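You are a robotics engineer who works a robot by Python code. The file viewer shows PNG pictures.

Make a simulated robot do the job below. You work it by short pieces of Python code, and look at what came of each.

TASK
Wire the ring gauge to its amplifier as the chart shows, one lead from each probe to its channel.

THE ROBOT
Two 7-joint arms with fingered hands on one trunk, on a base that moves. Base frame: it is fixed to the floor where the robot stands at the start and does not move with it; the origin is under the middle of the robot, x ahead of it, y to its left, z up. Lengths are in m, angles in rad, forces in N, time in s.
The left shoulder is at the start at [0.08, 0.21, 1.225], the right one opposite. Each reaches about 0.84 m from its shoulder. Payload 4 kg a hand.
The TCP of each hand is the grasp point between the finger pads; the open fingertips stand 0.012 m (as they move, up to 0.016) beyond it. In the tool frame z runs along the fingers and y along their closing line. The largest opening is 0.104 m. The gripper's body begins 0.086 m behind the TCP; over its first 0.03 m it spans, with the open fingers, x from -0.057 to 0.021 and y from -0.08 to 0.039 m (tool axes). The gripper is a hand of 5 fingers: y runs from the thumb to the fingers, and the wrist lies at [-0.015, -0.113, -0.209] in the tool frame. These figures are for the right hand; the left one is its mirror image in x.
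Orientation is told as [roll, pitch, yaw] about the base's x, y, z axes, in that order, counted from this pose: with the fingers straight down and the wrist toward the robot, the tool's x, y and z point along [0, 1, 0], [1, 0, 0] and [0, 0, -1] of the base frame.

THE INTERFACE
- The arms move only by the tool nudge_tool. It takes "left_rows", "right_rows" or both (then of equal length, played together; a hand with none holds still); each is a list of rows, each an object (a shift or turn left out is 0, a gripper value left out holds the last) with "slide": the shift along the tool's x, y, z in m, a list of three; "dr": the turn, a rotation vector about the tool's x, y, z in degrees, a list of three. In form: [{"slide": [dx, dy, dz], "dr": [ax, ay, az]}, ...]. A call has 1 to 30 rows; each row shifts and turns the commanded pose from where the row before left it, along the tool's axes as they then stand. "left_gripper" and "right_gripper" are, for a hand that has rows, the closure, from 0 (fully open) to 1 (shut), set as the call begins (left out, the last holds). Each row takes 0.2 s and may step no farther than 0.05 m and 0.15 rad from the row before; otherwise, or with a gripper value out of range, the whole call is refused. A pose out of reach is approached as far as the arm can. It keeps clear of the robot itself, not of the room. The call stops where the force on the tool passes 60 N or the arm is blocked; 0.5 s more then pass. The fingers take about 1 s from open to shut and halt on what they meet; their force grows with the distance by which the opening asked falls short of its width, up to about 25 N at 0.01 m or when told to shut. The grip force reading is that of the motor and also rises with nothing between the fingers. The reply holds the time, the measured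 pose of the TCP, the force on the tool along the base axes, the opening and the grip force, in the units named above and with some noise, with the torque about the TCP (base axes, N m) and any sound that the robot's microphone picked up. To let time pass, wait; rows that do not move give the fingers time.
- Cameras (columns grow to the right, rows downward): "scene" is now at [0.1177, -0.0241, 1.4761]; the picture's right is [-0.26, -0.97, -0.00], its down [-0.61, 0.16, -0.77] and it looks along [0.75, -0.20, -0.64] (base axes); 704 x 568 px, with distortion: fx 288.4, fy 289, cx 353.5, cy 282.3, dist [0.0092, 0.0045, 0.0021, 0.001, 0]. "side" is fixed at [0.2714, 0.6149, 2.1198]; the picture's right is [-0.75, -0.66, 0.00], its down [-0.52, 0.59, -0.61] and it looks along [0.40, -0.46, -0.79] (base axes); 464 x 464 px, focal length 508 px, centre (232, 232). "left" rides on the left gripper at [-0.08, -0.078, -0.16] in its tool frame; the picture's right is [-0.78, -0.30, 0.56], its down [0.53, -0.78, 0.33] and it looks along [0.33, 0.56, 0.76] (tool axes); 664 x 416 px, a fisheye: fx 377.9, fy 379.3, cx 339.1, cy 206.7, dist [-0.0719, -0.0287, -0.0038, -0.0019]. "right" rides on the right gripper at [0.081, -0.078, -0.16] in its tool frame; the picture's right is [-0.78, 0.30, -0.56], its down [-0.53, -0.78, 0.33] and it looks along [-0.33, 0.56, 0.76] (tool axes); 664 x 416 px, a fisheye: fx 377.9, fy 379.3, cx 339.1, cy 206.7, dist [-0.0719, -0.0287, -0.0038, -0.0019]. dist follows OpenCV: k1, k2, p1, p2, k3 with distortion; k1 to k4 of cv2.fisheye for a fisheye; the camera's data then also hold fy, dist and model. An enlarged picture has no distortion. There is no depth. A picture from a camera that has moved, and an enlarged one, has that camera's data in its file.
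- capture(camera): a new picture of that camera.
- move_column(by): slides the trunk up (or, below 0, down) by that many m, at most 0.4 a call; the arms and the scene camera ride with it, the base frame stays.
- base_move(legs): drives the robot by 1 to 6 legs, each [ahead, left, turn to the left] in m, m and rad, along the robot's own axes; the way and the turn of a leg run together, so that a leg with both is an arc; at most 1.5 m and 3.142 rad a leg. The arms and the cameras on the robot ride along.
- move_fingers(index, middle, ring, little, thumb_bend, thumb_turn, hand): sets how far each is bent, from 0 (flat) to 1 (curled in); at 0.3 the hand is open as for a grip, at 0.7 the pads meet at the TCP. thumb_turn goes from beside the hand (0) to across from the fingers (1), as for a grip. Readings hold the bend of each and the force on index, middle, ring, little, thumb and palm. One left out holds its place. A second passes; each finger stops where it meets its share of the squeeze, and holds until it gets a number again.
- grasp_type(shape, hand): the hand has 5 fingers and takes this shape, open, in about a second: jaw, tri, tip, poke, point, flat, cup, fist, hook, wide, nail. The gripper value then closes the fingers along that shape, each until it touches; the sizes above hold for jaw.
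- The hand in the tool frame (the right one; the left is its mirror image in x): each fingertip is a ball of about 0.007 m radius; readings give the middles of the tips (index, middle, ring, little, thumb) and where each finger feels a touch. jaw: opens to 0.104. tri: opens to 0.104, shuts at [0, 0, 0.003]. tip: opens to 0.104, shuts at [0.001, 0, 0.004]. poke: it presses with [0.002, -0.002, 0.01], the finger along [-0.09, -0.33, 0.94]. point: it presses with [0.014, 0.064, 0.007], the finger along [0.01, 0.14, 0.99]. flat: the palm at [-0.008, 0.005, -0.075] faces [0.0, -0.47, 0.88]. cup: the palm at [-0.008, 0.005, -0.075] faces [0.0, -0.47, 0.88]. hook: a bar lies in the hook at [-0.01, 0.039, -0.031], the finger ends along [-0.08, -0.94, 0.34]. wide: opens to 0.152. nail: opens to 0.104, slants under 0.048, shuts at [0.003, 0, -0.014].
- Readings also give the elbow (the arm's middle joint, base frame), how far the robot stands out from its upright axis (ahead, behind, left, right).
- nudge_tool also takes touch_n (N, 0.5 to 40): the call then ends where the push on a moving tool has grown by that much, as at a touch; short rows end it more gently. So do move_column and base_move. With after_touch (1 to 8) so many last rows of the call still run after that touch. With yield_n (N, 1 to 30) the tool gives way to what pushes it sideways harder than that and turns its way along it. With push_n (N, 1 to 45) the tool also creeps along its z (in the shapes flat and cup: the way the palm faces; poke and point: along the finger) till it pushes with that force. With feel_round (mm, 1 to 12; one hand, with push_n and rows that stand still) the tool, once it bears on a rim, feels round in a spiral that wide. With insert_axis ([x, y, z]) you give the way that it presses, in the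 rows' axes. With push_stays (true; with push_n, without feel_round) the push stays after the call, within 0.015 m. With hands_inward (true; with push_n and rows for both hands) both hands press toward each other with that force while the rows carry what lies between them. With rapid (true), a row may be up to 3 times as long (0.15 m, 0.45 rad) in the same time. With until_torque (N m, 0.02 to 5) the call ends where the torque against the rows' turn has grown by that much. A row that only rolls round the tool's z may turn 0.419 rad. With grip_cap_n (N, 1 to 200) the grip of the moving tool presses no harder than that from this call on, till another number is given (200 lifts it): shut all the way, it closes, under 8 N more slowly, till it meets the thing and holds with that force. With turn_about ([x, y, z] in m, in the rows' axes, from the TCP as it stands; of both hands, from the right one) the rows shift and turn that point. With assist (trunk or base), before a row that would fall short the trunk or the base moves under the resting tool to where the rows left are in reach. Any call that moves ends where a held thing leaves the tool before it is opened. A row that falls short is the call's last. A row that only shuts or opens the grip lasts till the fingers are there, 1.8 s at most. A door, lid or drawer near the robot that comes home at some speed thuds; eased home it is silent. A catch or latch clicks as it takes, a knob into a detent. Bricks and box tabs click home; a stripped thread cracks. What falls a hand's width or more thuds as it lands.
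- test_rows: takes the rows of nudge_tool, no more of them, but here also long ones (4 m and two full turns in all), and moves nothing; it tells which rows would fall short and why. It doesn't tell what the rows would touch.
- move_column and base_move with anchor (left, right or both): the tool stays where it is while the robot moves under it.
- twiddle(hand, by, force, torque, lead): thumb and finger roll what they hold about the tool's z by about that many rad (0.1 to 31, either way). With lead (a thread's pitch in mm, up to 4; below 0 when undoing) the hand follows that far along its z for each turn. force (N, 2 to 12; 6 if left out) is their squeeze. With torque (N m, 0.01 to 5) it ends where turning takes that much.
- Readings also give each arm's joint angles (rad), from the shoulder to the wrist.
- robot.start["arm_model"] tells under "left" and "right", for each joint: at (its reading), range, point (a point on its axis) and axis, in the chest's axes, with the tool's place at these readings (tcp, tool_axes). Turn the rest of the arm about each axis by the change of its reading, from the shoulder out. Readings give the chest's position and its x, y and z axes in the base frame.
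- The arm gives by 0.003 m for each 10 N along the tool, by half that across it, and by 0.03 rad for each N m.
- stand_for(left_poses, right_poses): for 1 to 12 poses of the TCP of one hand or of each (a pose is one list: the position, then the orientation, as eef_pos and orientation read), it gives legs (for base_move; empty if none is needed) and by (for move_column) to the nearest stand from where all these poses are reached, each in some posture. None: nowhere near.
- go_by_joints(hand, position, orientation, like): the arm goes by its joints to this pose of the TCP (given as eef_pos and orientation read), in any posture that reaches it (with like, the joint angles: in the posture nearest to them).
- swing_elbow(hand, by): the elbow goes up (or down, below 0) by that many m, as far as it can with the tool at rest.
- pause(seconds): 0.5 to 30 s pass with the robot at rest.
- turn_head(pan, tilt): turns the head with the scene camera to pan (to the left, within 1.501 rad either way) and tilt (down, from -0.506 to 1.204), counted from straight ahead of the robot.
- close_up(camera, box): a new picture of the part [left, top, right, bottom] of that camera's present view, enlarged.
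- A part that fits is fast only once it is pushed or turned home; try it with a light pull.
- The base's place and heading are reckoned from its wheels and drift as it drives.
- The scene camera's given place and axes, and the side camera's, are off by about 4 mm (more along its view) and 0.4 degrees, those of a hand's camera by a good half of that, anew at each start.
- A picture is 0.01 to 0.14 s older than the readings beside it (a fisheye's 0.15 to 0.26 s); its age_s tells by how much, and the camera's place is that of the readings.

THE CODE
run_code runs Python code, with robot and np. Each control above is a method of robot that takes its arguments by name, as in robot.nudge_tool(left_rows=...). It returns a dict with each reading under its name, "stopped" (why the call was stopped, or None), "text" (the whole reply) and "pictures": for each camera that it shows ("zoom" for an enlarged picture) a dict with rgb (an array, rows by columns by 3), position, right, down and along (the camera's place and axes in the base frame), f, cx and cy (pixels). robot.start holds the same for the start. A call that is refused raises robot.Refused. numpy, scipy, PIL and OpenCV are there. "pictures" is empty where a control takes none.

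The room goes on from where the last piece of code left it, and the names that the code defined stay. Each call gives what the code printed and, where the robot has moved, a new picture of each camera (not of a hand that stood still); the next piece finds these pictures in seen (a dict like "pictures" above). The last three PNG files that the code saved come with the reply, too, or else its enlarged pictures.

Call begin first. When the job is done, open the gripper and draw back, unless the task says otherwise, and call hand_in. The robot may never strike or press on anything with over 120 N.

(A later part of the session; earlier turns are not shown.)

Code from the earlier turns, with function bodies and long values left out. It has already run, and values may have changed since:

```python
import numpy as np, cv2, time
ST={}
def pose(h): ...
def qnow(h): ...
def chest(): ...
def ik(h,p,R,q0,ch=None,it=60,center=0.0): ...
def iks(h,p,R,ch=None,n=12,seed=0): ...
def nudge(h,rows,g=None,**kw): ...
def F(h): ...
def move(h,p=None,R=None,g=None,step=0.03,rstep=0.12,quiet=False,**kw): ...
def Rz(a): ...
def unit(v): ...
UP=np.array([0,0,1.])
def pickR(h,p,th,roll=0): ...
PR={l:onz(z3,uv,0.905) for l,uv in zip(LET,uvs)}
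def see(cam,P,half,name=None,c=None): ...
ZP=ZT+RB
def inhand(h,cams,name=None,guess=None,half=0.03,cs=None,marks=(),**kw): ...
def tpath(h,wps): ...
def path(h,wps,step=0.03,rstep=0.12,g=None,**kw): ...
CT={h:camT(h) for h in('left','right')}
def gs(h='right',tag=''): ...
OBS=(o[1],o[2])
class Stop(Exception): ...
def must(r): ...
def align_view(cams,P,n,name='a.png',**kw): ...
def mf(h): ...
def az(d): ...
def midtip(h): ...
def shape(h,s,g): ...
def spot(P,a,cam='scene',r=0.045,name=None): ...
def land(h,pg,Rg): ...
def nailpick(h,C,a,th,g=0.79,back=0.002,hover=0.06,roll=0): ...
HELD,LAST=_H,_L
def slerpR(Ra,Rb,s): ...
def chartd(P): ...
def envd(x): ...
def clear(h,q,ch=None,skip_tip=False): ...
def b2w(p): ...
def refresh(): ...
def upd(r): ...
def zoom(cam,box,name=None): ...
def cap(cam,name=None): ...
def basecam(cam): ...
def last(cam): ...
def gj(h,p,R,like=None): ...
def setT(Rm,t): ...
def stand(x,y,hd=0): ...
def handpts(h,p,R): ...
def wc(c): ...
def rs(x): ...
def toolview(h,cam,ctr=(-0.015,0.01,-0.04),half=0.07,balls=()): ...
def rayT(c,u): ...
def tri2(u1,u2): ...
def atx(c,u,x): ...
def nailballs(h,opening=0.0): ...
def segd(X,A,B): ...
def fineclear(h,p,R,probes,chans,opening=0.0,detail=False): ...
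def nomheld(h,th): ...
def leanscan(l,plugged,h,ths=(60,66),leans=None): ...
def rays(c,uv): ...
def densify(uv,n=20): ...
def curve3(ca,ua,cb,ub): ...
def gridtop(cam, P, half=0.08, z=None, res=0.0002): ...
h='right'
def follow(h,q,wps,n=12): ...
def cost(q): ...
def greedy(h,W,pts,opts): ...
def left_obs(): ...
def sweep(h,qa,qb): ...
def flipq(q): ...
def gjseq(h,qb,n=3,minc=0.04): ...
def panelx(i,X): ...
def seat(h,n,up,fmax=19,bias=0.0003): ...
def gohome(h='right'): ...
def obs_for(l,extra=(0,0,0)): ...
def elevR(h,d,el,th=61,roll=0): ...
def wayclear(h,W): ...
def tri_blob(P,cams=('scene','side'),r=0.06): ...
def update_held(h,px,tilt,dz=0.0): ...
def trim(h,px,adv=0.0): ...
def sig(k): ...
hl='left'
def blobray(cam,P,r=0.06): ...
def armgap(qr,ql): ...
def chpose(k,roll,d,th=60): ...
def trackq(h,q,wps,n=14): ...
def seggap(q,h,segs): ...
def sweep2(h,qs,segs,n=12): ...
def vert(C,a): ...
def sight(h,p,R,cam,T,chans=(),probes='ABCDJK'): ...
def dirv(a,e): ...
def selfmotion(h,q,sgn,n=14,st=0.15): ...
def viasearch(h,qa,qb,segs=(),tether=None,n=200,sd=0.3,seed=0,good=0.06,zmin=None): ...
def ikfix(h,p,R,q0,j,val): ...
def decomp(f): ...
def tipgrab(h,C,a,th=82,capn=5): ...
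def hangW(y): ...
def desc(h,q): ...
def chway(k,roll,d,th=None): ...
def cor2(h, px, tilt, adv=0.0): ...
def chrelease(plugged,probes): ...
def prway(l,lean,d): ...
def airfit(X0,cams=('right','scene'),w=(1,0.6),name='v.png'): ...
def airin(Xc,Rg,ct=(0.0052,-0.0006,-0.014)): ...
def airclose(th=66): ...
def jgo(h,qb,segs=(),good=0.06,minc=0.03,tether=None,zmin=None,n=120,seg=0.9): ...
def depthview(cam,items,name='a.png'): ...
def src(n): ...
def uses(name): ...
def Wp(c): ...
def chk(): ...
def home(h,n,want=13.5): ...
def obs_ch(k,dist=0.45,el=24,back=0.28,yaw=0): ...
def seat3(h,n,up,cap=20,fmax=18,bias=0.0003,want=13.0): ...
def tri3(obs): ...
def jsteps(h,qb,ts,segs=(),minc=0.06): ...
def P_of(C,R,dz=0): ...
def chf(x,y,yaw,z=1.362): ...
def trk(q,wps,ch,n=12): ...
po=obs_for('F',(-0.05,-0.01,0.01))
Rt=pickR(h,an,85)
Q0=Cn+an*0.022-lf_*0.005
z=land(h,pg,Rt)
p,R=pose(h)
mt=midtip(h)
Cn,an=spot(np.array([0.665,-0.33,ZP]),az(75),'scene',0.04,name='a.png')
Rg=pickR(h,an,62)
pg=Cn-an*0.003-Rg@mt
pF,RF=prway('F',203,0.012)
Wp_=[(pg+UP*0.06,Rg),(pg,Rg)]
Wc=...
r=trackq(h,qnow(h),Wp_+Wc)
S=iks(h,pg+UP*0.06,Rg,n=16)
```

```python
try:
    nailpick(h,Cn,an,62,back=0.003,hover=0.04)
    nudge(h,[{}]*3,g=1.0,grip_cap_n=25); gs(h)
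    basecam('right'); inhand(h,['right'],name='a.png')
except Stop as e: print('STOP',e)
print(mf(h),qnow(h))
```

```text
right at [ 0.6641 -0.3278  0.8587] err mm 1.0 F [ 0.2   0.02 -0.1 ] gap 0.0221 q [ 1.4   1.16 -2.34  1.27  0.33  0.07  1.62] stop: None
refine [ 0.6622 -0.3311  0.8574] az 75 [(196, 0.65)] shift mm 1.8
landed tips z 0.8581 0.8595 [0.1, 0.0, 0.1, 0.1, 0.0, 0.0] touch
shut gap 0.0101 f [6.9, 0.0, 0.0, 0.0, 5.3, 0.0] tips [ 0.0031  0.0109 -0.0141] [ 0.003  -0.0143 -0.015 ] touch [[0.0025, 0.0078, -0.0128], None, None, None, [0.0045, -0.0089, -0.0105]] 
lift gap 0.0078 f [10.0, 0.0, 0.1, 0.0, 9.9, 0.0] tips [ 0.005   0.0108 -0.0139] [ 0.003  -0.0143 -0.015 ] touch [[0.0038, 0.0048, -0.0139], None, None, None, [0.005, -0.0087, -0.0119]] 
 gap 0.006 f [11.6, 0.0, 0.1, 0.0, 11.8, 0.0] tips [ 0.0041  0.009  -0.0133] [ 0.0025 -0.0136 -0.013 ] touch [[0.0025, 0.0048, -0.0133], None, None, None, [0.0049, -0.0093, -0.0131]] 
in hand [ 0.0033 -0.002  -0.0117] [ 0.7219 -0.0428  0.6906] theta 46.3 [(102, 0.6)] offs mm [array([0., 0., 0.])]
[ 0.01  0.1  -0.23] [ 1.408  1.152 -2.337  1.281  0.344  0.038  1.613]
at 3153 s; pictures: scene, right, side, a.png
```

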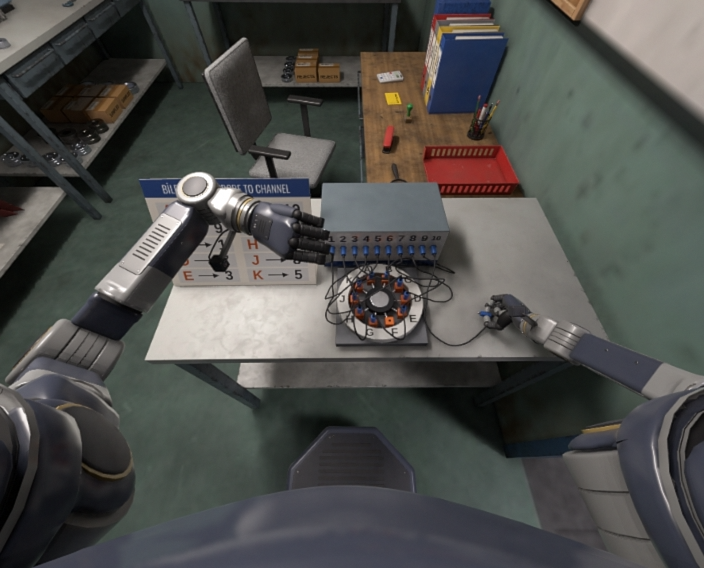

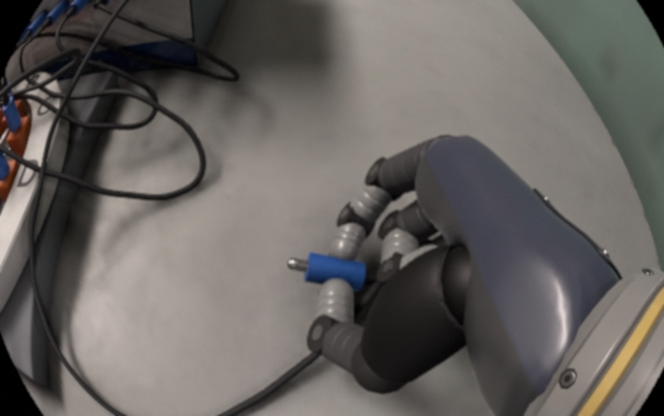

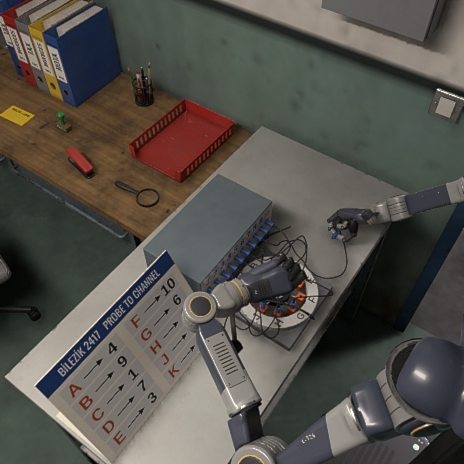

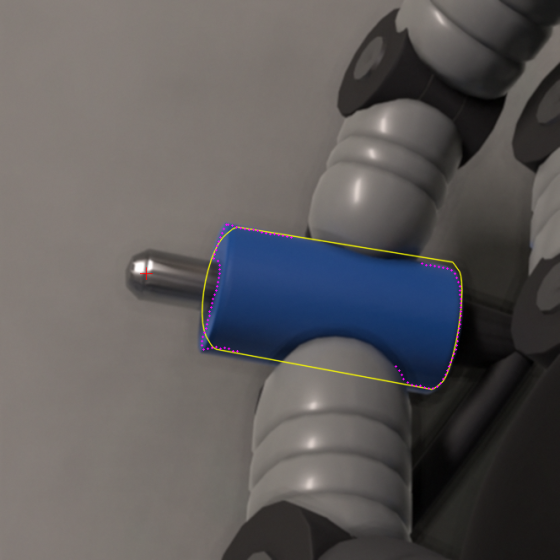

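```python
for c in ['scene','side']: basecam(c)
inhand(h,['right','scene'],guess=(np.array([0.004,-0.002,-0.011]),unit(np.array([0.97,-0.12,0.22]))),name='a.png')
p,R=pose(h)
c=see('scene',p,0.035,name='b.png'); c=see('side',p,0.035,name='c.png')
```

```text
in hand [ 0.0029 -0.0021 -0.0116] [ 0.7934 -0.0672  0.6049] theta 52.7 [(101, 0.48), (82, 0.37)] offs mm [array([0., 0., 0.]), array([-0.6,  0.6, -0.6])]
at 3153 s; pictures: a.png, b.png, c.png
```

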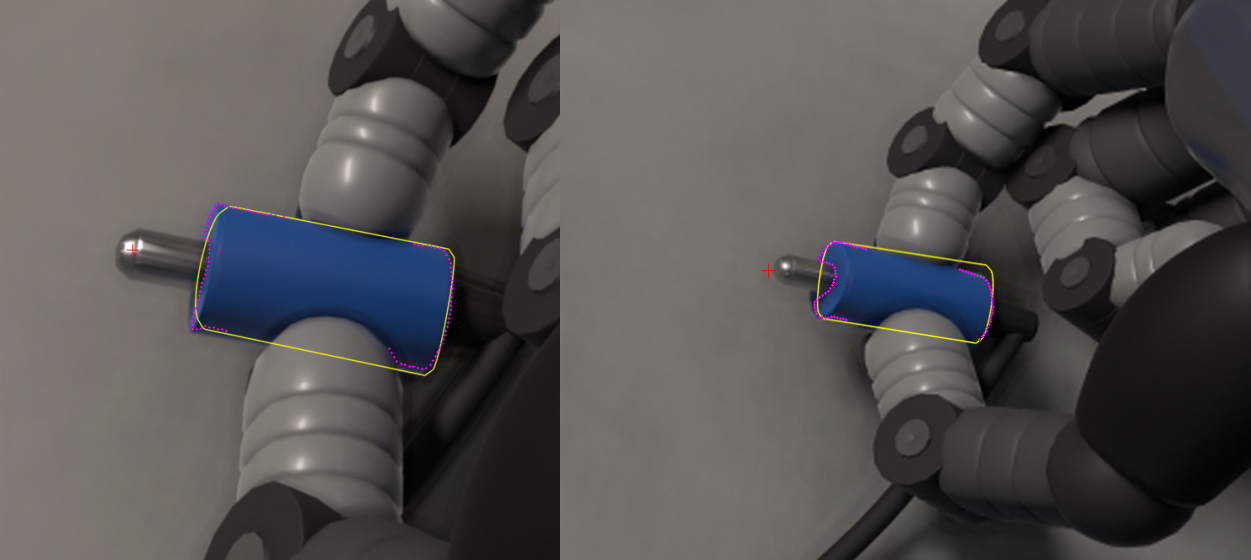

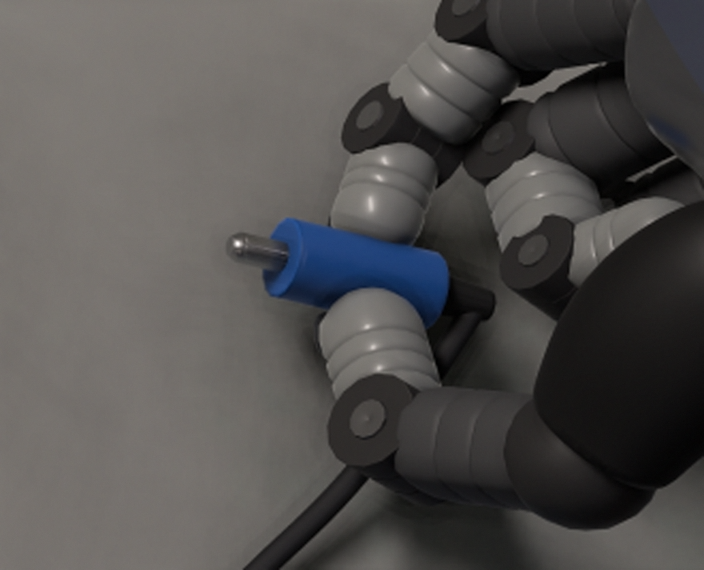

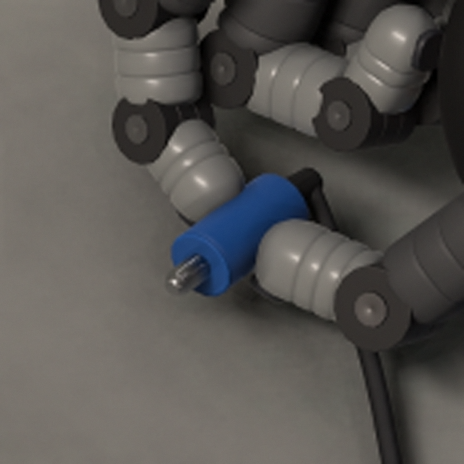

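```python
cs_=see('scene',p,0.035); cd_=see('side',p,0.035); cr_=see('right',p+R@np.array([0.005,0,-0.01]),0.03,name='a.png')
def ray_(c,u): return unit(np.array(c['along'])+np.array(c['right'])*(u[0]-c['cx'])/c['f']+np.array(c['down'])*(u[1]-c['cy'])/c['f'])
n1=unit(np.cross(ray_(cs_,(238,246)),ray_(cs_,(490,302)))); n2=unit(np.cross(ray_(cd_,(178,280)),ray_(cd_,(312,180))))
a_=unit(np.cross(n1,n2)); a_*=np.sign(a_@an); print(a_,R.T@a_,np.degrees(np.arctan2((R.T@a_)[0],(R.T@a_)[2])),np.degrees(np.arccos(abs(n1@n2))))
```

```text
[0.1249 0.9896 0.072 ] [ 0.9079 -0.1328  0.3976] 66.35280559279076 8.63940519239484
at 3153 s; pictures: a.png
```

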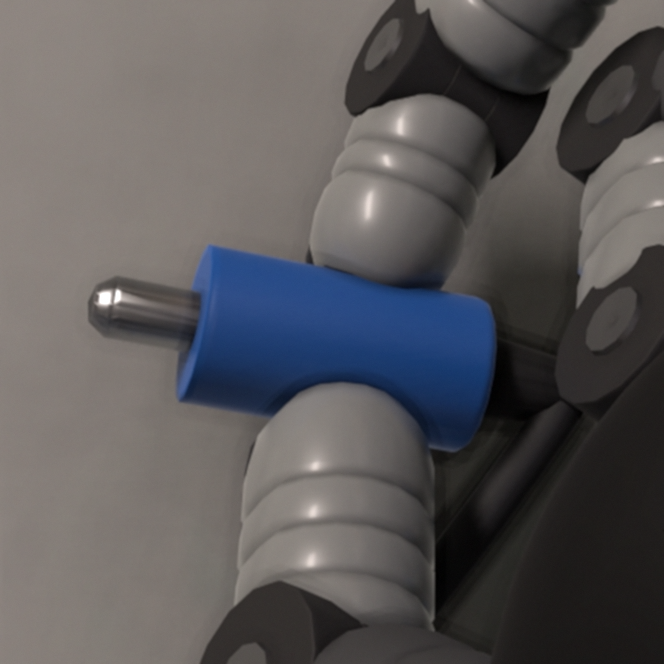

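```python
n3=unit(np.cross(ray_(cr_,(90,303)),ray_(cr_,(493,378))))
A=[n1,n2,n3,-ray_(cr_,(196,324)),-ray_(cs_,(284,257)),-ray_(cd_,(200,264))]
b=[0,0,0,0.135,27/80,45/70]
a_=np.linalg.lstsq(np.array(A),np.array(b),rcond=None)[0]; print(np.linalg.norm(a_),np.array(A)@a_-b)
from scipy.optimize import least_squares
sol=least_squares(lambda x:np.array(A)@unit(x)-b,an); a_=unit(sol.x); at=R.T@a_
print(a_,at,np.degrees(np.arctan2(at[0],at[2])),sol.fun)
```

```text
0.8938812363428102 [ 0.0049  0.0177 -0.0317 -0.0279  0.0689 -0.044 ]
[0.0903 0.99   0.1085] [ 0.9174 -0.1665  0.3614] 68.50172432327899 [ 0.0103  0.0176 -0.0369 -0.0613  0.0756 -0.0079]
at 3153 s; pictures: none, as the robot has not moved
```

```python
HELD[h]=(np.array([0.0035,-0.002,-0.0115]),unit(np.array([0.93,-0.155,0.34])))
for lean in (195,200,205,210):
    pF,RF=prway('F',lean,-0.0093); print(lean,fineclear(h,pF,RF,'ABCDEGHJK',range(1,11),0.0,detail=True),fineclear(h,pF,RF,'ABCDEGHJK',range(1,11),0.02), pF+RF@CT['right']['position'])
print(nailballs(h,0.0))
```

```text
195 [(0.001, 'table', 5), (0.003, 'G', 0), (0.0046, 'ring', 4), (0.0144, 'E', 4)] (-0.0028, 'G', 0) [ 0.464  -0.1774  0.8746]
200 [(0.001, 'table', 5), (0.0046, 'ring', 4), (0.0049, 'G', 0), (0.0116, 'E', 4)] (0.0003, 'G', 0) [ 0.4744 -0.1892  0.8746]
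205 [(0.001, 'table', 5), (0.0046, 'ring', 4), (0.0071, 'G', 0), (0.0088, 'E', 4)] (0.001, 'table', 5) [ 0.4858 -0.2     0.8746]
210 [(0.001, 'table', 5), (0.0046, 'ring', 4), (0.0061, 'E', 4), (0.0094, 'G', 0)] (0.001, 'table', 5) [ 0.4981 -0.2098  0.8746]
[[ 0.007   0.037  -0.082   0.009   0.    ]
 [ 0.0067  0.039  -0.0668  0.0088  0.    ]
 [ 0.0063  0.041  -0.0512  0.0087  0.    ]
 [ 0.006   0.043  -0.036   0.0085  0.    ]
 [ 0.0057  0.0377 -0.0291  0.0083  0.    ]
 [ 0.0053  0.0323 -0.0219  0.0082  0.    ]
 [ 0.005   0.027  -0.015   0.008   0.    ]
 [ 0.0048  0.0217 -0.0148  0.0077  0.    ]
 [ 0.0047  0.0163 -0.0146  0.0073  0.    ]
 [ 0.0045  0.011  -0.0144  0.007   0.    ]
 [-0.01    0.036  -0.08    0.009   1.    ]
 [-0.01    0.0334 -0.0635  0.0088  1.    ]
 [-0.01    0.0306 -0.0465  0.0087  1.    ]
 [-0.01    0.028  -0.03    0.0085  1.    ]
 [-0.0097  0.0191 -0.0297  0.0083  1.    ]
 [-0.0093  0.0099 -0.0293  0.0082  1.    ]
 [-0.009   0.001  -0.029   0.008   1.    ]
 [-0.0087 -0.0007 -0.0349  0.0077  1.    ]
 [-0.0083 -0.0024 -0.0411  0.0073  1.    ]
 [-0.008  -0.004  -0.047   0.007   1.    ]
 [-0.026   0.028  -0.08    0.009   2.    ]
 [-0.026   0.0254 -0.0648  0.0088  2.    ]
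 [-0.026   0.0226 -0.0492  0.0087  2.    ]
 [-0.026   0.02   -0.034   0.0085  2.    ]
 [-0.0257  0.0121 -0.035   0.0083  2.    ]
 [-0.0253  0.0039 -0.036   0.0082  2.    ]
 [-0.025  -0.004  -0.037   0.008   2.    ]
 [-0.025  -0.005  -0.0429  0.0077  2.    ]
 [-0.025  -0.006  -0.0491  0.0073  2.    ]
 [-0.025  -0.007  -0.055   0.007   2.    ]
 [-0.044   0.017  -0.08    0.009   3.    ]
 [-0.0437  0.0157 -0.0681  0.0087  3.    ]
 [-0.0433  0.0143 -0.0559  0.0083  3.    ]
 [-0.043   0.013  -0.044   0.008   3.    ]
 [-0.0407  0.0071 -0.0447  0.0077  3.    ]
 [-0.0383  0.0009 -0.0453  0.0073  3.    ]
 [-0.036  -0.005  -0.046   0.007   3.    ]
 [-0.036  -0.006  -0.0513  0.007   3.    ]
 [-0.036  -0.007  -0.0567  0.007   3.    ]
 [-0.036  -0.008  -0.062   0.007   3.    ]
 [-0.005  -0.04   -0.1     0.016   4.    ]
 [-0.0033 -0.0416 -0.0842  0.014   4.    ]
 [-0.0016 -0.0433 -0.0678  0.012   4.    ]
 [ 0.     -0.045  -0.052   0.01    4.    ]
 [ 0.0007 -0.0407 -0.0421  0.0095  4.    ]
 [ 0.0013 -0.0363 -0.0319  0.009   4.    ]
 [ 0.002  -0.032  -0.022   0.0085  4.    ]
 [ 0.0022 -0.0251 -0.0199  0.008   4.    ]
 [ 0.0025 -0.0179 -0.0176  0.0075  4.    ]
 [ 0.0027 -0.011  -0.0155  0.007   4.    ]
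 [-0.04    0.005  -0.105   0.018   5.    ]
 [-0.015   0.015  -0.1     0.022   5.    ]
 [ 0.003   0.01   -0.1     0.02    5.    ]
 [-0.018  -0.03   -0.135   0.038   5.    ]
 [ 0.081  -0.078  -0.16    0.024   5.    ]
 [-0.015  -0.113  -0.209   0.05    5.    ]]
at 3153 s; pictures: none, as the robot has not moved
```

```python
p,R=pose(h)
pF,RF=prway('F',204,0.013)
Wc=[(p+UP*0.05,R),(np.array([0.57,-0.30,0.975]),slerpR(RF,R,0.6)),(np.array([0.51,-0.20,0.985]),slerpR(RF,R,0.15)),(pF+UP*0.018+az(228)*0.06,RF),(pF+UP*0.005+az(228)*0.02,RF),(pF,RF)]
print(tpath(h,Wc)); r=trackq(h,qnow(h),Wc); print(r[1],[ (q.tolist(),clear(h,q,skip_tip=True)) for q in r[0]] if r[0] else None)
try:
    for w in Wc[:3]:
        must(path(h,[w],step=0.008,rstep=0.06,touch_n=3)); print(ST['right_elbow'],clear(h,qnow(h),skip_tip=True))
except Stop as e: print('STOP',e)
gs(h); print(tpath(h,Wc[3:]))
basecam('side'); c=see('side',np.array([0.6,-0.17,0.95]),0.2,name='a.png')
```

```text
right hand would fall short: row 3, 4 (row 3: joint 1, 3 at its end (1 is at the shoulder); short by 0.103 m and 0.977 rad; another posture of the arm reaches the last pose; with assist the robot looks for a place from which the rows are in reach)
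0.003972632908884442 None
right at [ 0.6643 -0.3289  0.9071] err mm 0.4 F [-0.15  0.49 -0.6 ] gap 0.0059 q [ 1.42  1.31 -2.34  1.44  0.4  -0.01  1.65] stop: None
[ 0.324 -0.493  1.293] (0.069, 'table', 2)
right at [ 0.5692 -0.3009  0.9748] err mm 1.2 F [ 0.43 -0.26 -0.8 ] gap 0.0063 q [ 1.87  1.33 -2.52  1.73  0.71  0.5   0.14] stop: None
[ 0.194 -0.488  1.307] (0.149, 'table', 1)
NOT MOVED: right hand would fall short: row 1 (row 1: joint 1, 3 at its end (1 is at the shoulder); short by 0.103 m and 0.96 rad; another posture of the arm reaches the last pose; with assist the robot looks for a place from which the rows are in reach)
STOP None
 gap 0.0063 f [11.4, 0.0, 0.0, 0.0, 11.4, 0.0] tips [ 0.0041  0.009  -0.0133] [ 0.004  -0.0145 -0.0151] touch [[0.0042, 0.0045, -0.0128], None, None, None, [0.0047, -0.0088, -0.0129]] 
every row is in reach
at 3161 s; pictures: scene, right, side, a.png
```

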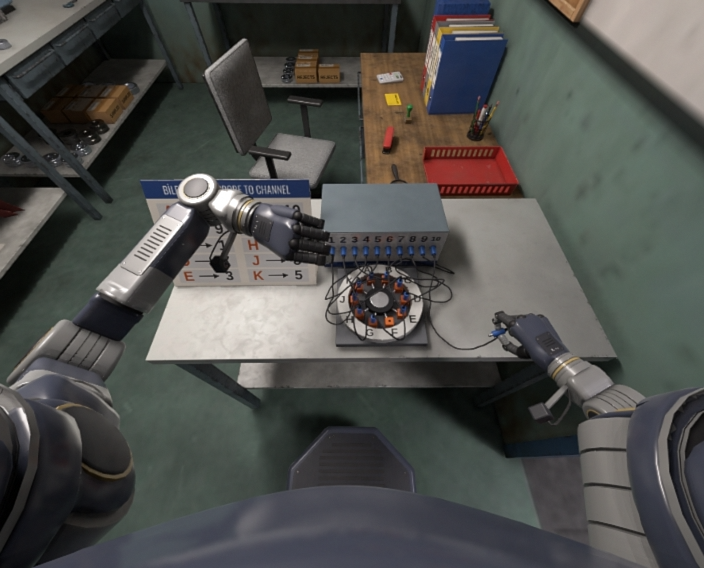

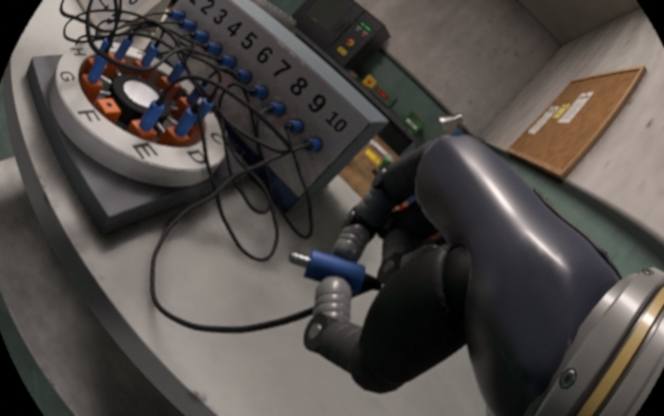

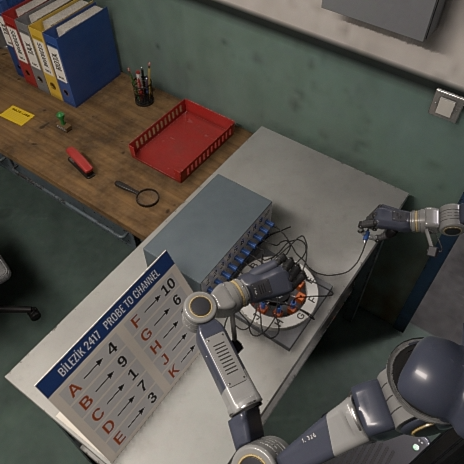

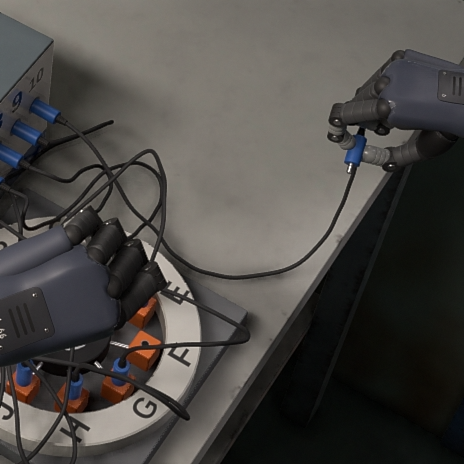

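```python
p,R=pose(h); cp,cR=chest()
Wr=Wc[2:]+[(pF-UP*0.022,RF),(pF-UP*0.015-RF[:,2]*0.04,RF),(pF+UP*0.01-RF[:,2]*0.09,RF)]
for dx,dy,dyaw in ((0,0,0),(-0.05,0,0),(-0.08,0,0),(-0.11,0,0),(-0.08,0.05,0),(-0.05,0,-0.15),(-0.08,0.0,-0.15)):
    ch=(cp+np.array([dx,dy,0]),Rz(np.degrees(dyaw))@cR)
    q=qnow(h)
    for t in np.linspace(0,1,6)[1:]:
        cht=(cp+t*np.array([dx,dy,0]),Rz(np.degrees(dyaw*t))@cR); q,e=ik(h,p,R,q,cht,center=0.2,it=25)
    r=trk(q,Wr,ch)
    ql,el=ik(hl,po,OBS[1],qnow(hl),ch)
    print((dx,dy,dyaw),r[1], None if r[0] is None else [x.tolist() for x in (r[0][0],r[0][4],r[0][-1])],np.round(ql,2),round(el,4))
```

```text
(0, 0, 0) (0, np.float64(0.08333333333333333), array([ 1.84,  1.33, -2.54,  1.72,  0.69,  0.55,  0.1 ])) None [ 1.36  0.59 -1.54  1.58  2.1  -1.5  -2.37] 0.0001
(-0.05, 0, 0) 0.03 [[1.75, 1.19, -2.54, 1.64, 0.2, 0.79, -0.48], [1.33, 0.6, -2.0, 1.2, -0.55, 0.72, -0.29], [1.54, 0.98, -2.42, 1.61, -0.02, 0.6, -0.62]] [ 1.1   0.68 -1.39  1.4   2.18 -1.46 -2.41] 0.0
(-0.08, 0, 0) 0.06 [[1.62, 1.2, -2.5, 1.59, 0.33, 0.79, -0.51], [1.23, 0.44, -1.63, 1.1, -0.93, 0.87, -0.1], [1.54, 0.88, -2.27, 1.54, -0.31, 0.63, -0.36]] [ 0.96  0.74 -1.32  1.27  2.23 -1.46 -2.45] 0.0
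(-0.11, 0, 0) 0.17 [[1.59, 1.15, -2.4, 1.52, 0.23, 0.76, -0.38], [0.98, 0.41, -1.29, 0.98, -1.04, 0.94, -0.06], [0.97, -0.04, -0.54, 1.46, -1.76, 1.45, 0.21]] [ 0.84  0.8  -1.26  1.14  2.28 -1.46 -2.48] 0.0
(-0.08, 0.05, 0) 0.11 [[1.68, 1.22, -2.45, 1.48, 0.2, 0.92, -0.37], [1.31, 0.49, -1.62, 1.05, -0.92, 0.99, -0.11], [1.6, 0.95, -2.25, 1.48, -0.3, 0.77, -0.34]] [ 0.89  0.7  -1.34  1.33  2.2  -1.33 -2.42] 0.0
(-0.05, 0, -0.15) 0.12 [[1.54, 1.13, -2.45, 1.6, 0.15, 0.73, -0.4], [1.04, 0.33, -1.44, 1.1, -1.13, 0.92, -0.03], [0.73, -0.15, -0.41, 1.55, -1.8, 1.48, 0.19]] [ 1.42  0.62 -1.45  1.5   2.13 -1.52 -2.39] 0.0
(-0.08, 0.0, -0.15) 0.23 [[1.5, 1.07, -2.34, 1.54, 0.04, 0.71, -0.26], [0.79, 0.39, -1.24, 0.98, -1.07, 0.92, -0.05], [0.96, -0.06, -0.71, 1.47, -1.77, 1.42, 0.22]] [ 1.27  0.68 -1.37  1.39  2.18 -1.5  -2.41] 0.0001
at 3161 s; pictures: none, as the robot has not moved
```

```python
r=upd(robot.base_move(legs=[[-0.09,0.0,-0.12]],anchor='right')); print(r['stopped'],ST['robot x, y, heading'])
print(pose(h)[0],qnow(h),ST['right_elbow'],pose(hl)[0]); gs(h); print(mf(h))
print(tpath(h,Wr)); print(tpath(hl,[(po,OBS[1])]))
for c in ['right','left','side','scene']: basecam(c)
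align_view(['scene','side'],PR['F'],UP)
```

```text
None [np.float64(0.08344401427877521), np.float64(-8.986492384628588e-05), np.float64(-0.04686591857442614)]
[ 0.5692 -0.3013  0.9746] [ 1.431  1.246 -2.29   1.546  0.81   0.347  0.229] [ 0.168 -0.503  1.272] [0.4986 0.011  1.1972]
 gap 0.0063 f [11.4, 0.0, 0.0, 0.0, 11.3, 0.0] tips [ 0.0041  0.009  -0.0133] [ 0.004  -0.0145 -0.0151] touch [[0.0044, 0.0048, -0.0128], None, None, None, [0.0042, -0.0094, -0.0136]] 
[-0.12  0.19  0.4 ]
every row is in reach
every row is in reach
panel width 641 20 px/mm; e [array([-0.1299, -0.9915,  0.    ]), array([-0.9005, -0.4349,  0.    ])]
at 3164 s; pictures: scene, left, side, a.png
```

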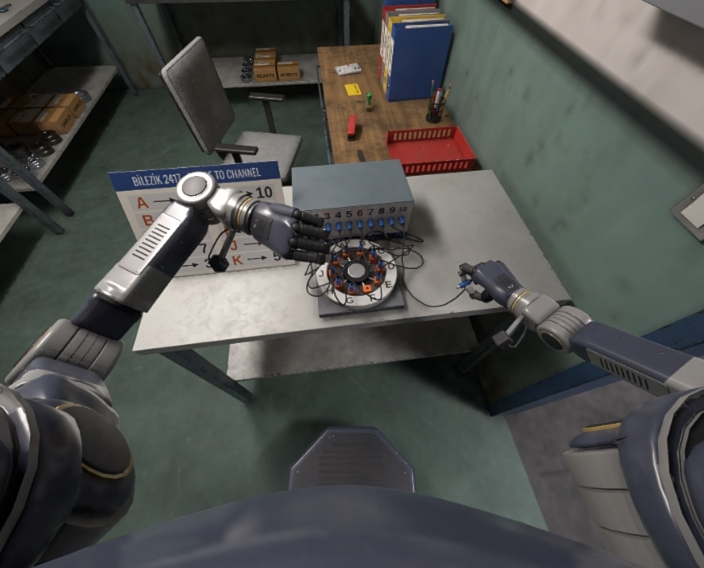

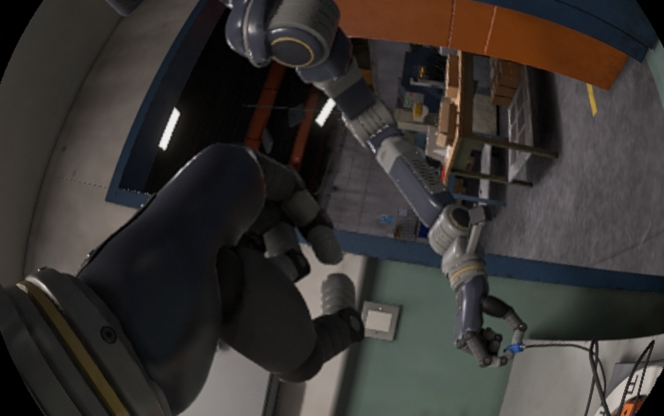

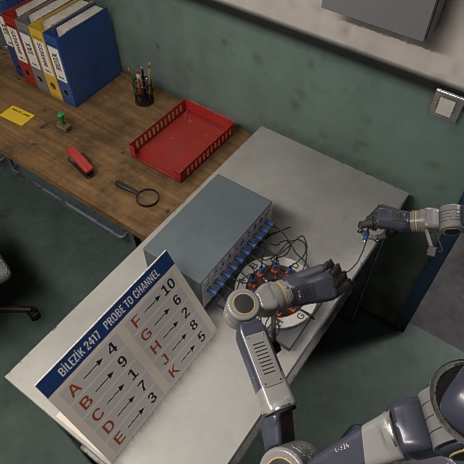

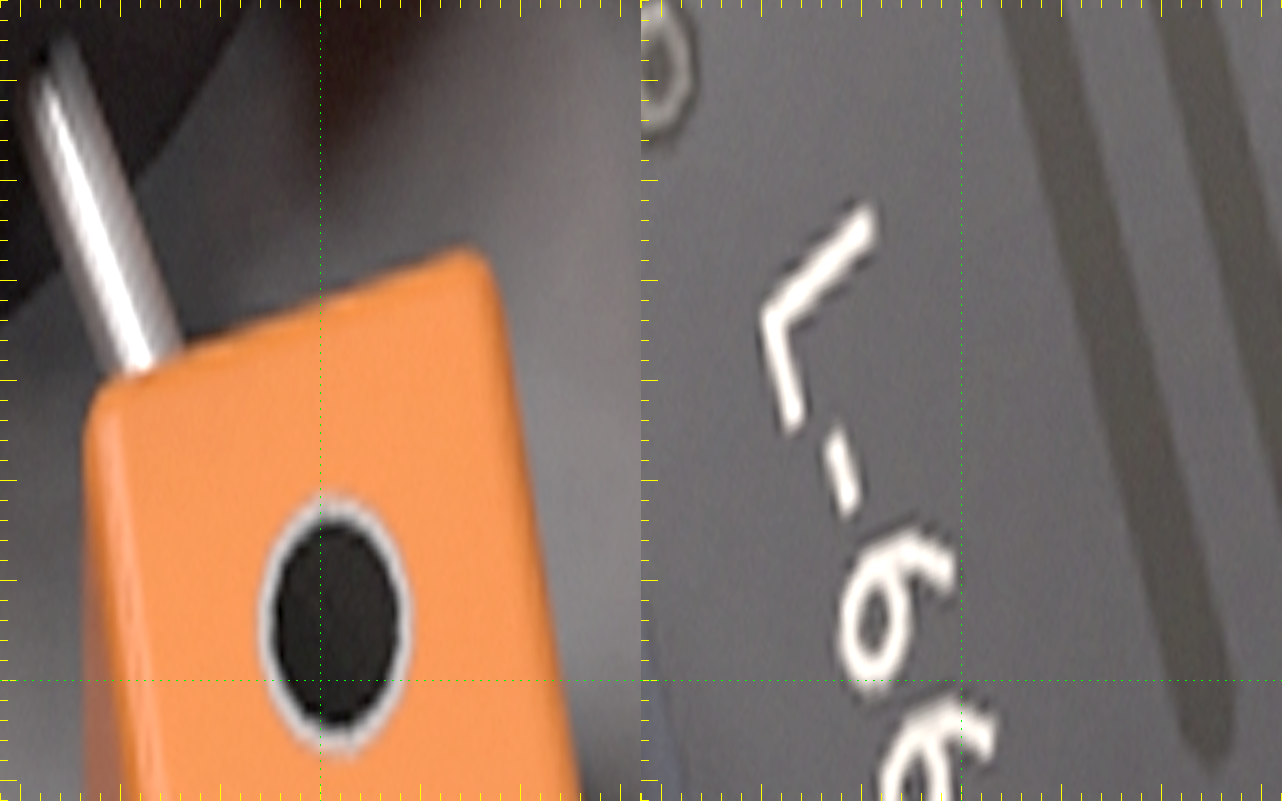

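```python
pl,Rl_=pose(hl)
must(path(hl,[(np.array([po[0],po[1]+0.01,1.17]),OBS[1]),(po,OBS[1])],step=0.015,touch_n=3))
try:
    must(path(h,[Wc[2]],step=0.008,rstep=0.06,touch_n=3)); print(ST['right_elbow'],clear(h,qnow(h),skip_tip=True))
except Stop as e: print('STOP',e)
gs(h)
for c in ['right','left','side','scene']: basecam(c)
c=see('scene',np.array([0.58,-0.15,0.95]),0.17,name='b.png')
c=see('left',np.array([0.58,-0.12,0.95]),0.12,name='c.png')
inhand(h,['right','left'],name='a.png')
```

```text
left at [0.5436 0.1063 1.0829] err mm 3.0 F [-0.82  1.23  0.9 ] gap 0.0066 q [ 1.18  0.71 -1.35  1.34  2.21 -1.49 -2.42] stop: None
right at [ 0.5089 -0.1986  0.9872] err mm 2.8 F [-1.15  0.49 -0.3 ] gap 0.0063 q [ 1.46  1.15 -2.4   1.57  0.25  0.72 -0.41] stop: None
[ 0.162 -0.494  1.248] (0.157, 'table', 1)
 gap 0.0063 f [11.1, 0.0, 0.0, 0.0, 11.1, 0.0] tips [ 0.0041  0.009  -0.0133] [ 0.004  -0.0145 -0.0151] touch [[0.0029, 0.0054, -0.0133], None, None, None, [0.0039, -0.0092, -0.0134]] 
in hand [ 0.0045 -0.0025 -0.0106] [ 0.9284 -0.0609  0.3665] theta 68.5 [(92, 0.61), (50, 0.62)] offs mm [array([0., 0., 0.]), array([-0.8,  0.2, -1.9])]
at 3178 s; pictures: scene, right, left, side, b.png, c.png, a.png
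```

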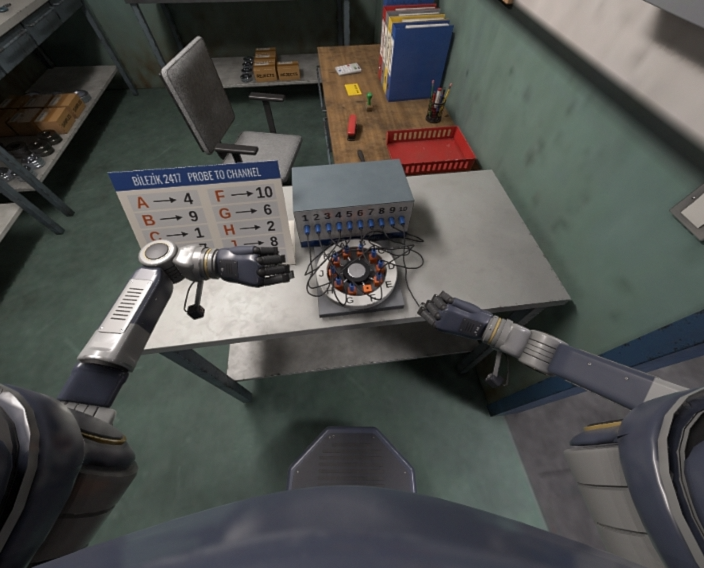

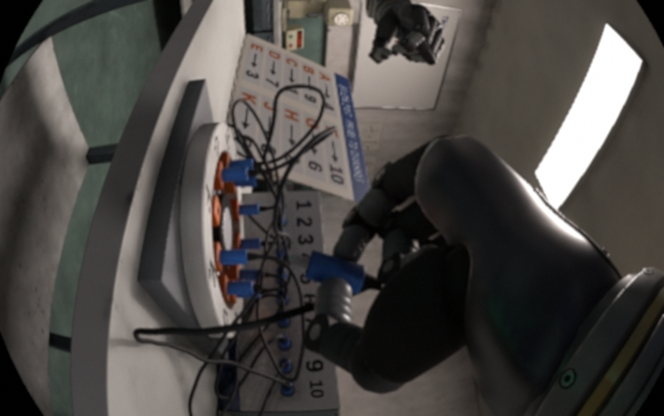

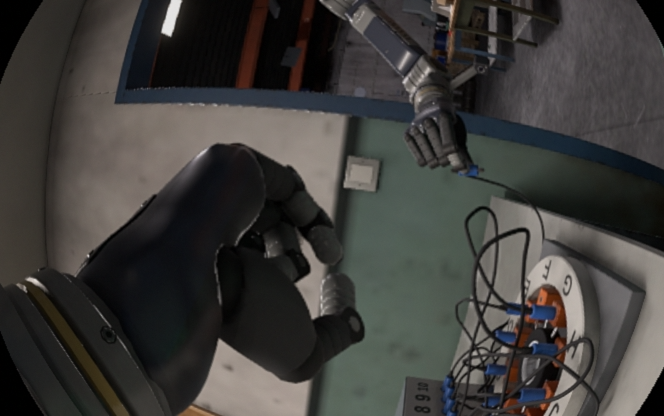

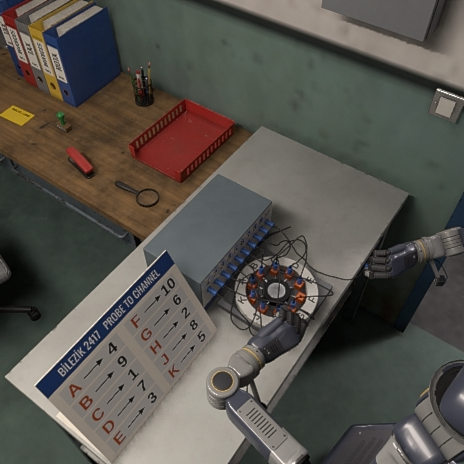

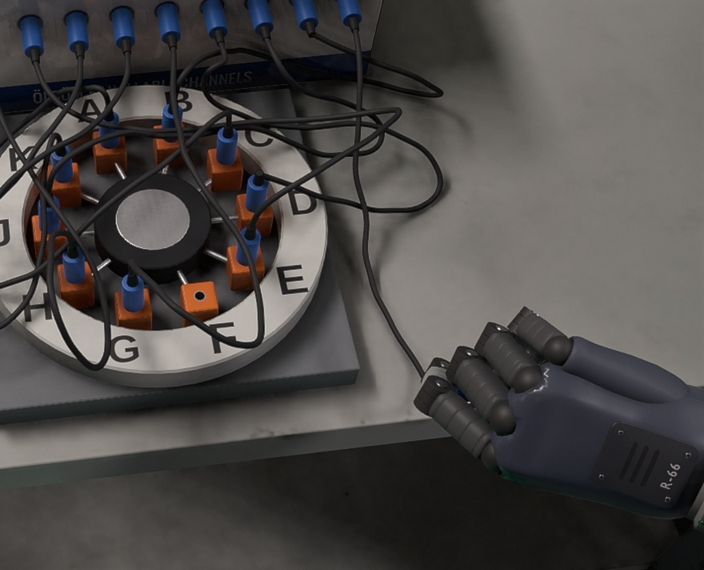

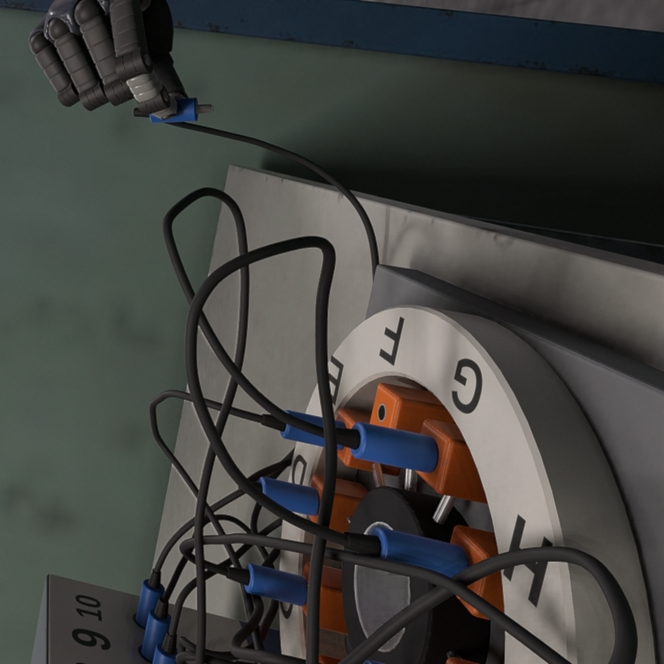

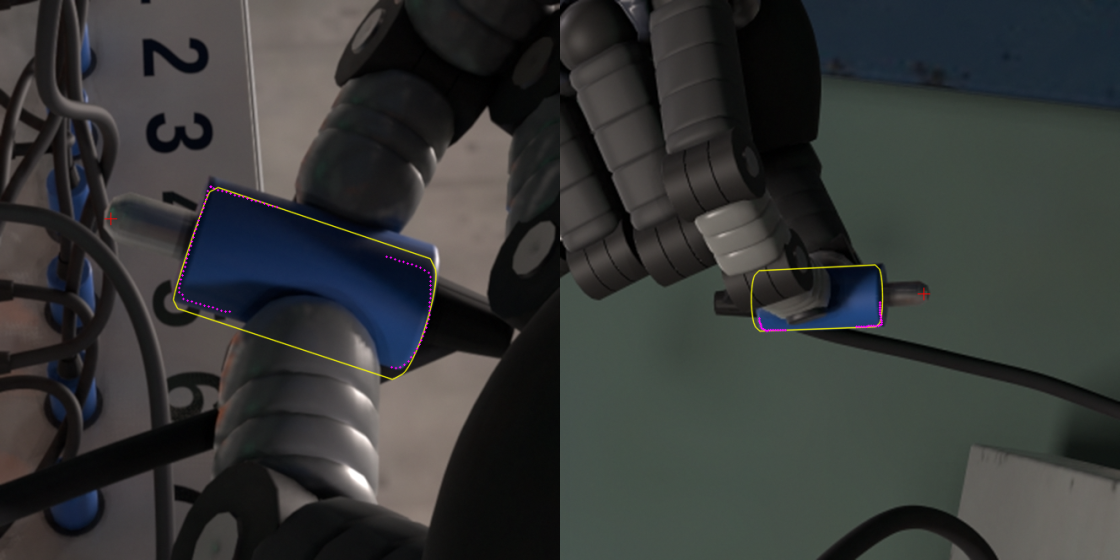

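```python
pF,RF=prway('F',204,0.015)
print(fineclear(h,prway('F',204,-0.0093)[0],RF,'ABCDEGHJK',range(1,11),0.0,detail=True))
W=[(np.array([0.51,-0.135,0.965]),slerpR(pose(h)[1],RF,0.8)),(pF+UP*0.015+az(215)*0.06,RF)]
print(tpath(h,W))
try: must(path(h,W,step=0.007,rstep=0.06,touch_n=2.5))
except Stop as e: print('STOP',e)
gs(h)
for c in ['right','left','side','scene']: basecam(c)
c=see('scene',np.array([0.60,-0.12,0.93]),0.13,name='b.png')
c=see('left',np.array([0.58,-0.09,0.94]),0.09,name='c.png')
```

```text
[(0.0066, 'G', 0), (0.0077, 'ring', 0), (0.0099, 'E', 4), (0.0134, 'table', 5)]
every row is in reach
right at [ 0.5644 -0.0932  0.9473] err mm 2.1 F [-0.28 -0.23 -0.7 ] gap 0.0063 q [ 1.05  0.98 -2.22  1.39  0.09  0.52 -0.6 ] stop: None
 gap 0.0063 f [11.1, 0.1, 0.0, 0.0, 11.0, 0.1] tips [ 0.0041  0.009  -0.0133] [ 0.004  -0.0145 -0.0151] touch [[0.0028, 0.0045, -0.013], None, None, None, [0.0037, -0.0087, -0.0123]]
at 3184 s; pictures: scene, right, side, b.png, c.png
```

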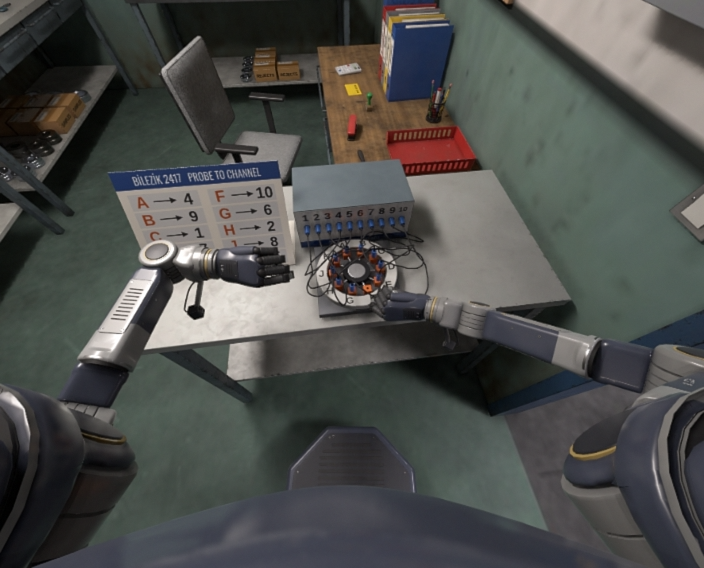

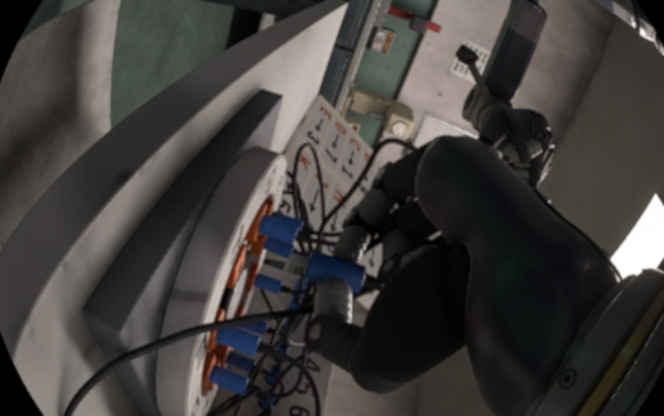

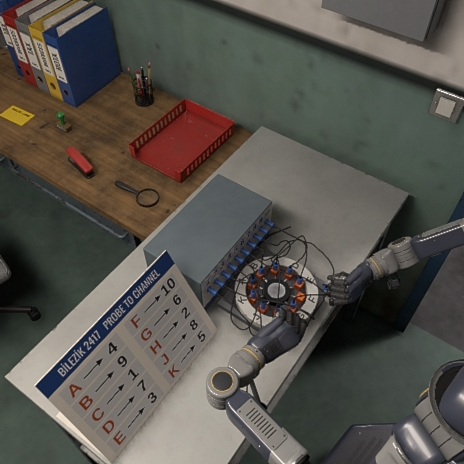

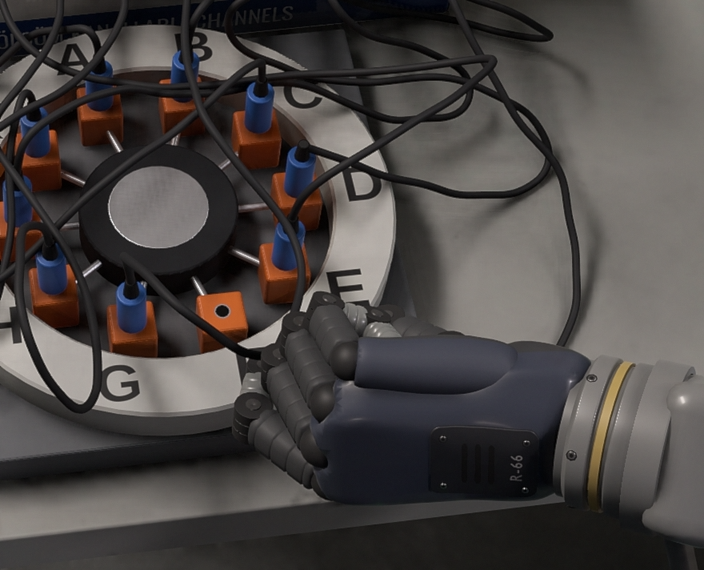

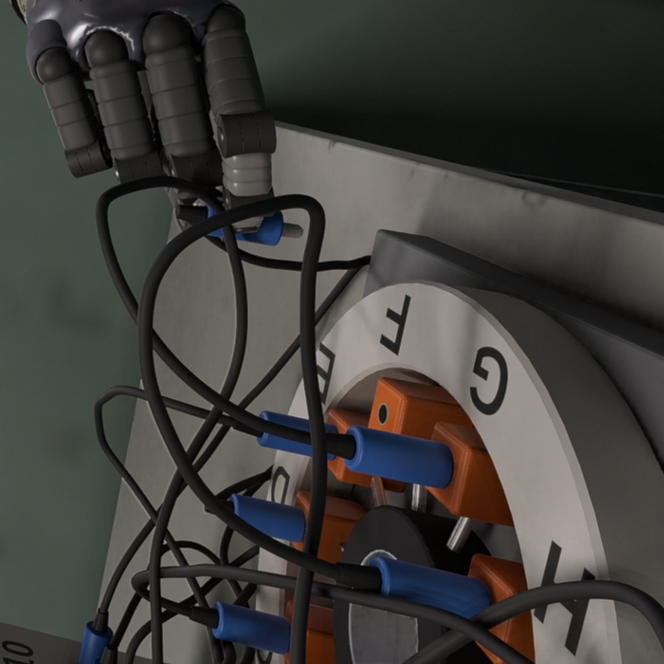

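```python
pF,RF=prway('F',204,0.012)
W=[(pF+UP*0.002+az(222)*0.058,RF),(pF+UP*0.001+az(222)*0.025,RF),(pF,RF)]
print(tpath(h,W))
try: must(path(h,W,step=0.005,rstep=0.06,touch_n=2.5))
except Stop as e: print('STOP',e)
gs(h); robot.pause(seconds=0.5)
for c in ['right','left','side','scene']: basecam(c)
c=see('scene',np.array([0.60,-0.10,0.93]),0.11,name='b.png')
c=see('left',np.array([0.60,-0.07,0.93]),0.06,name='c.png')
align_view(['right','left'],PR['F'],UP)
```

```text
every row is in reach
right at [ 0.6167 -0.0557  0.9304] err mm 3.0 F [-0.4  -0.04 -0.2 ] gap 0.0063 q [ 0.8   0.92 -2.08  1.17  0.12  0.54 -0.56] stop: None
 gap 0.0063 f [11.0, 0.0, 0.2, 0.1, 10.7, 0.1] tips [ 0.0041  0.009  -0.0133] [ 0.004  -0.0145 -0.0151] touch [[0.0028, 0.0044, -0.0132], None, None, None, [0.0044, -0.0081, -0.0131]] 
panel width 641 20 px/mm; e [array([ 0.7402, -0.6724,  0.    ]), array([-0.9351, -0.3543,  0.    ])]
at 3189 s; pictures: scene, right, side, b.png, c.png, a.png
```

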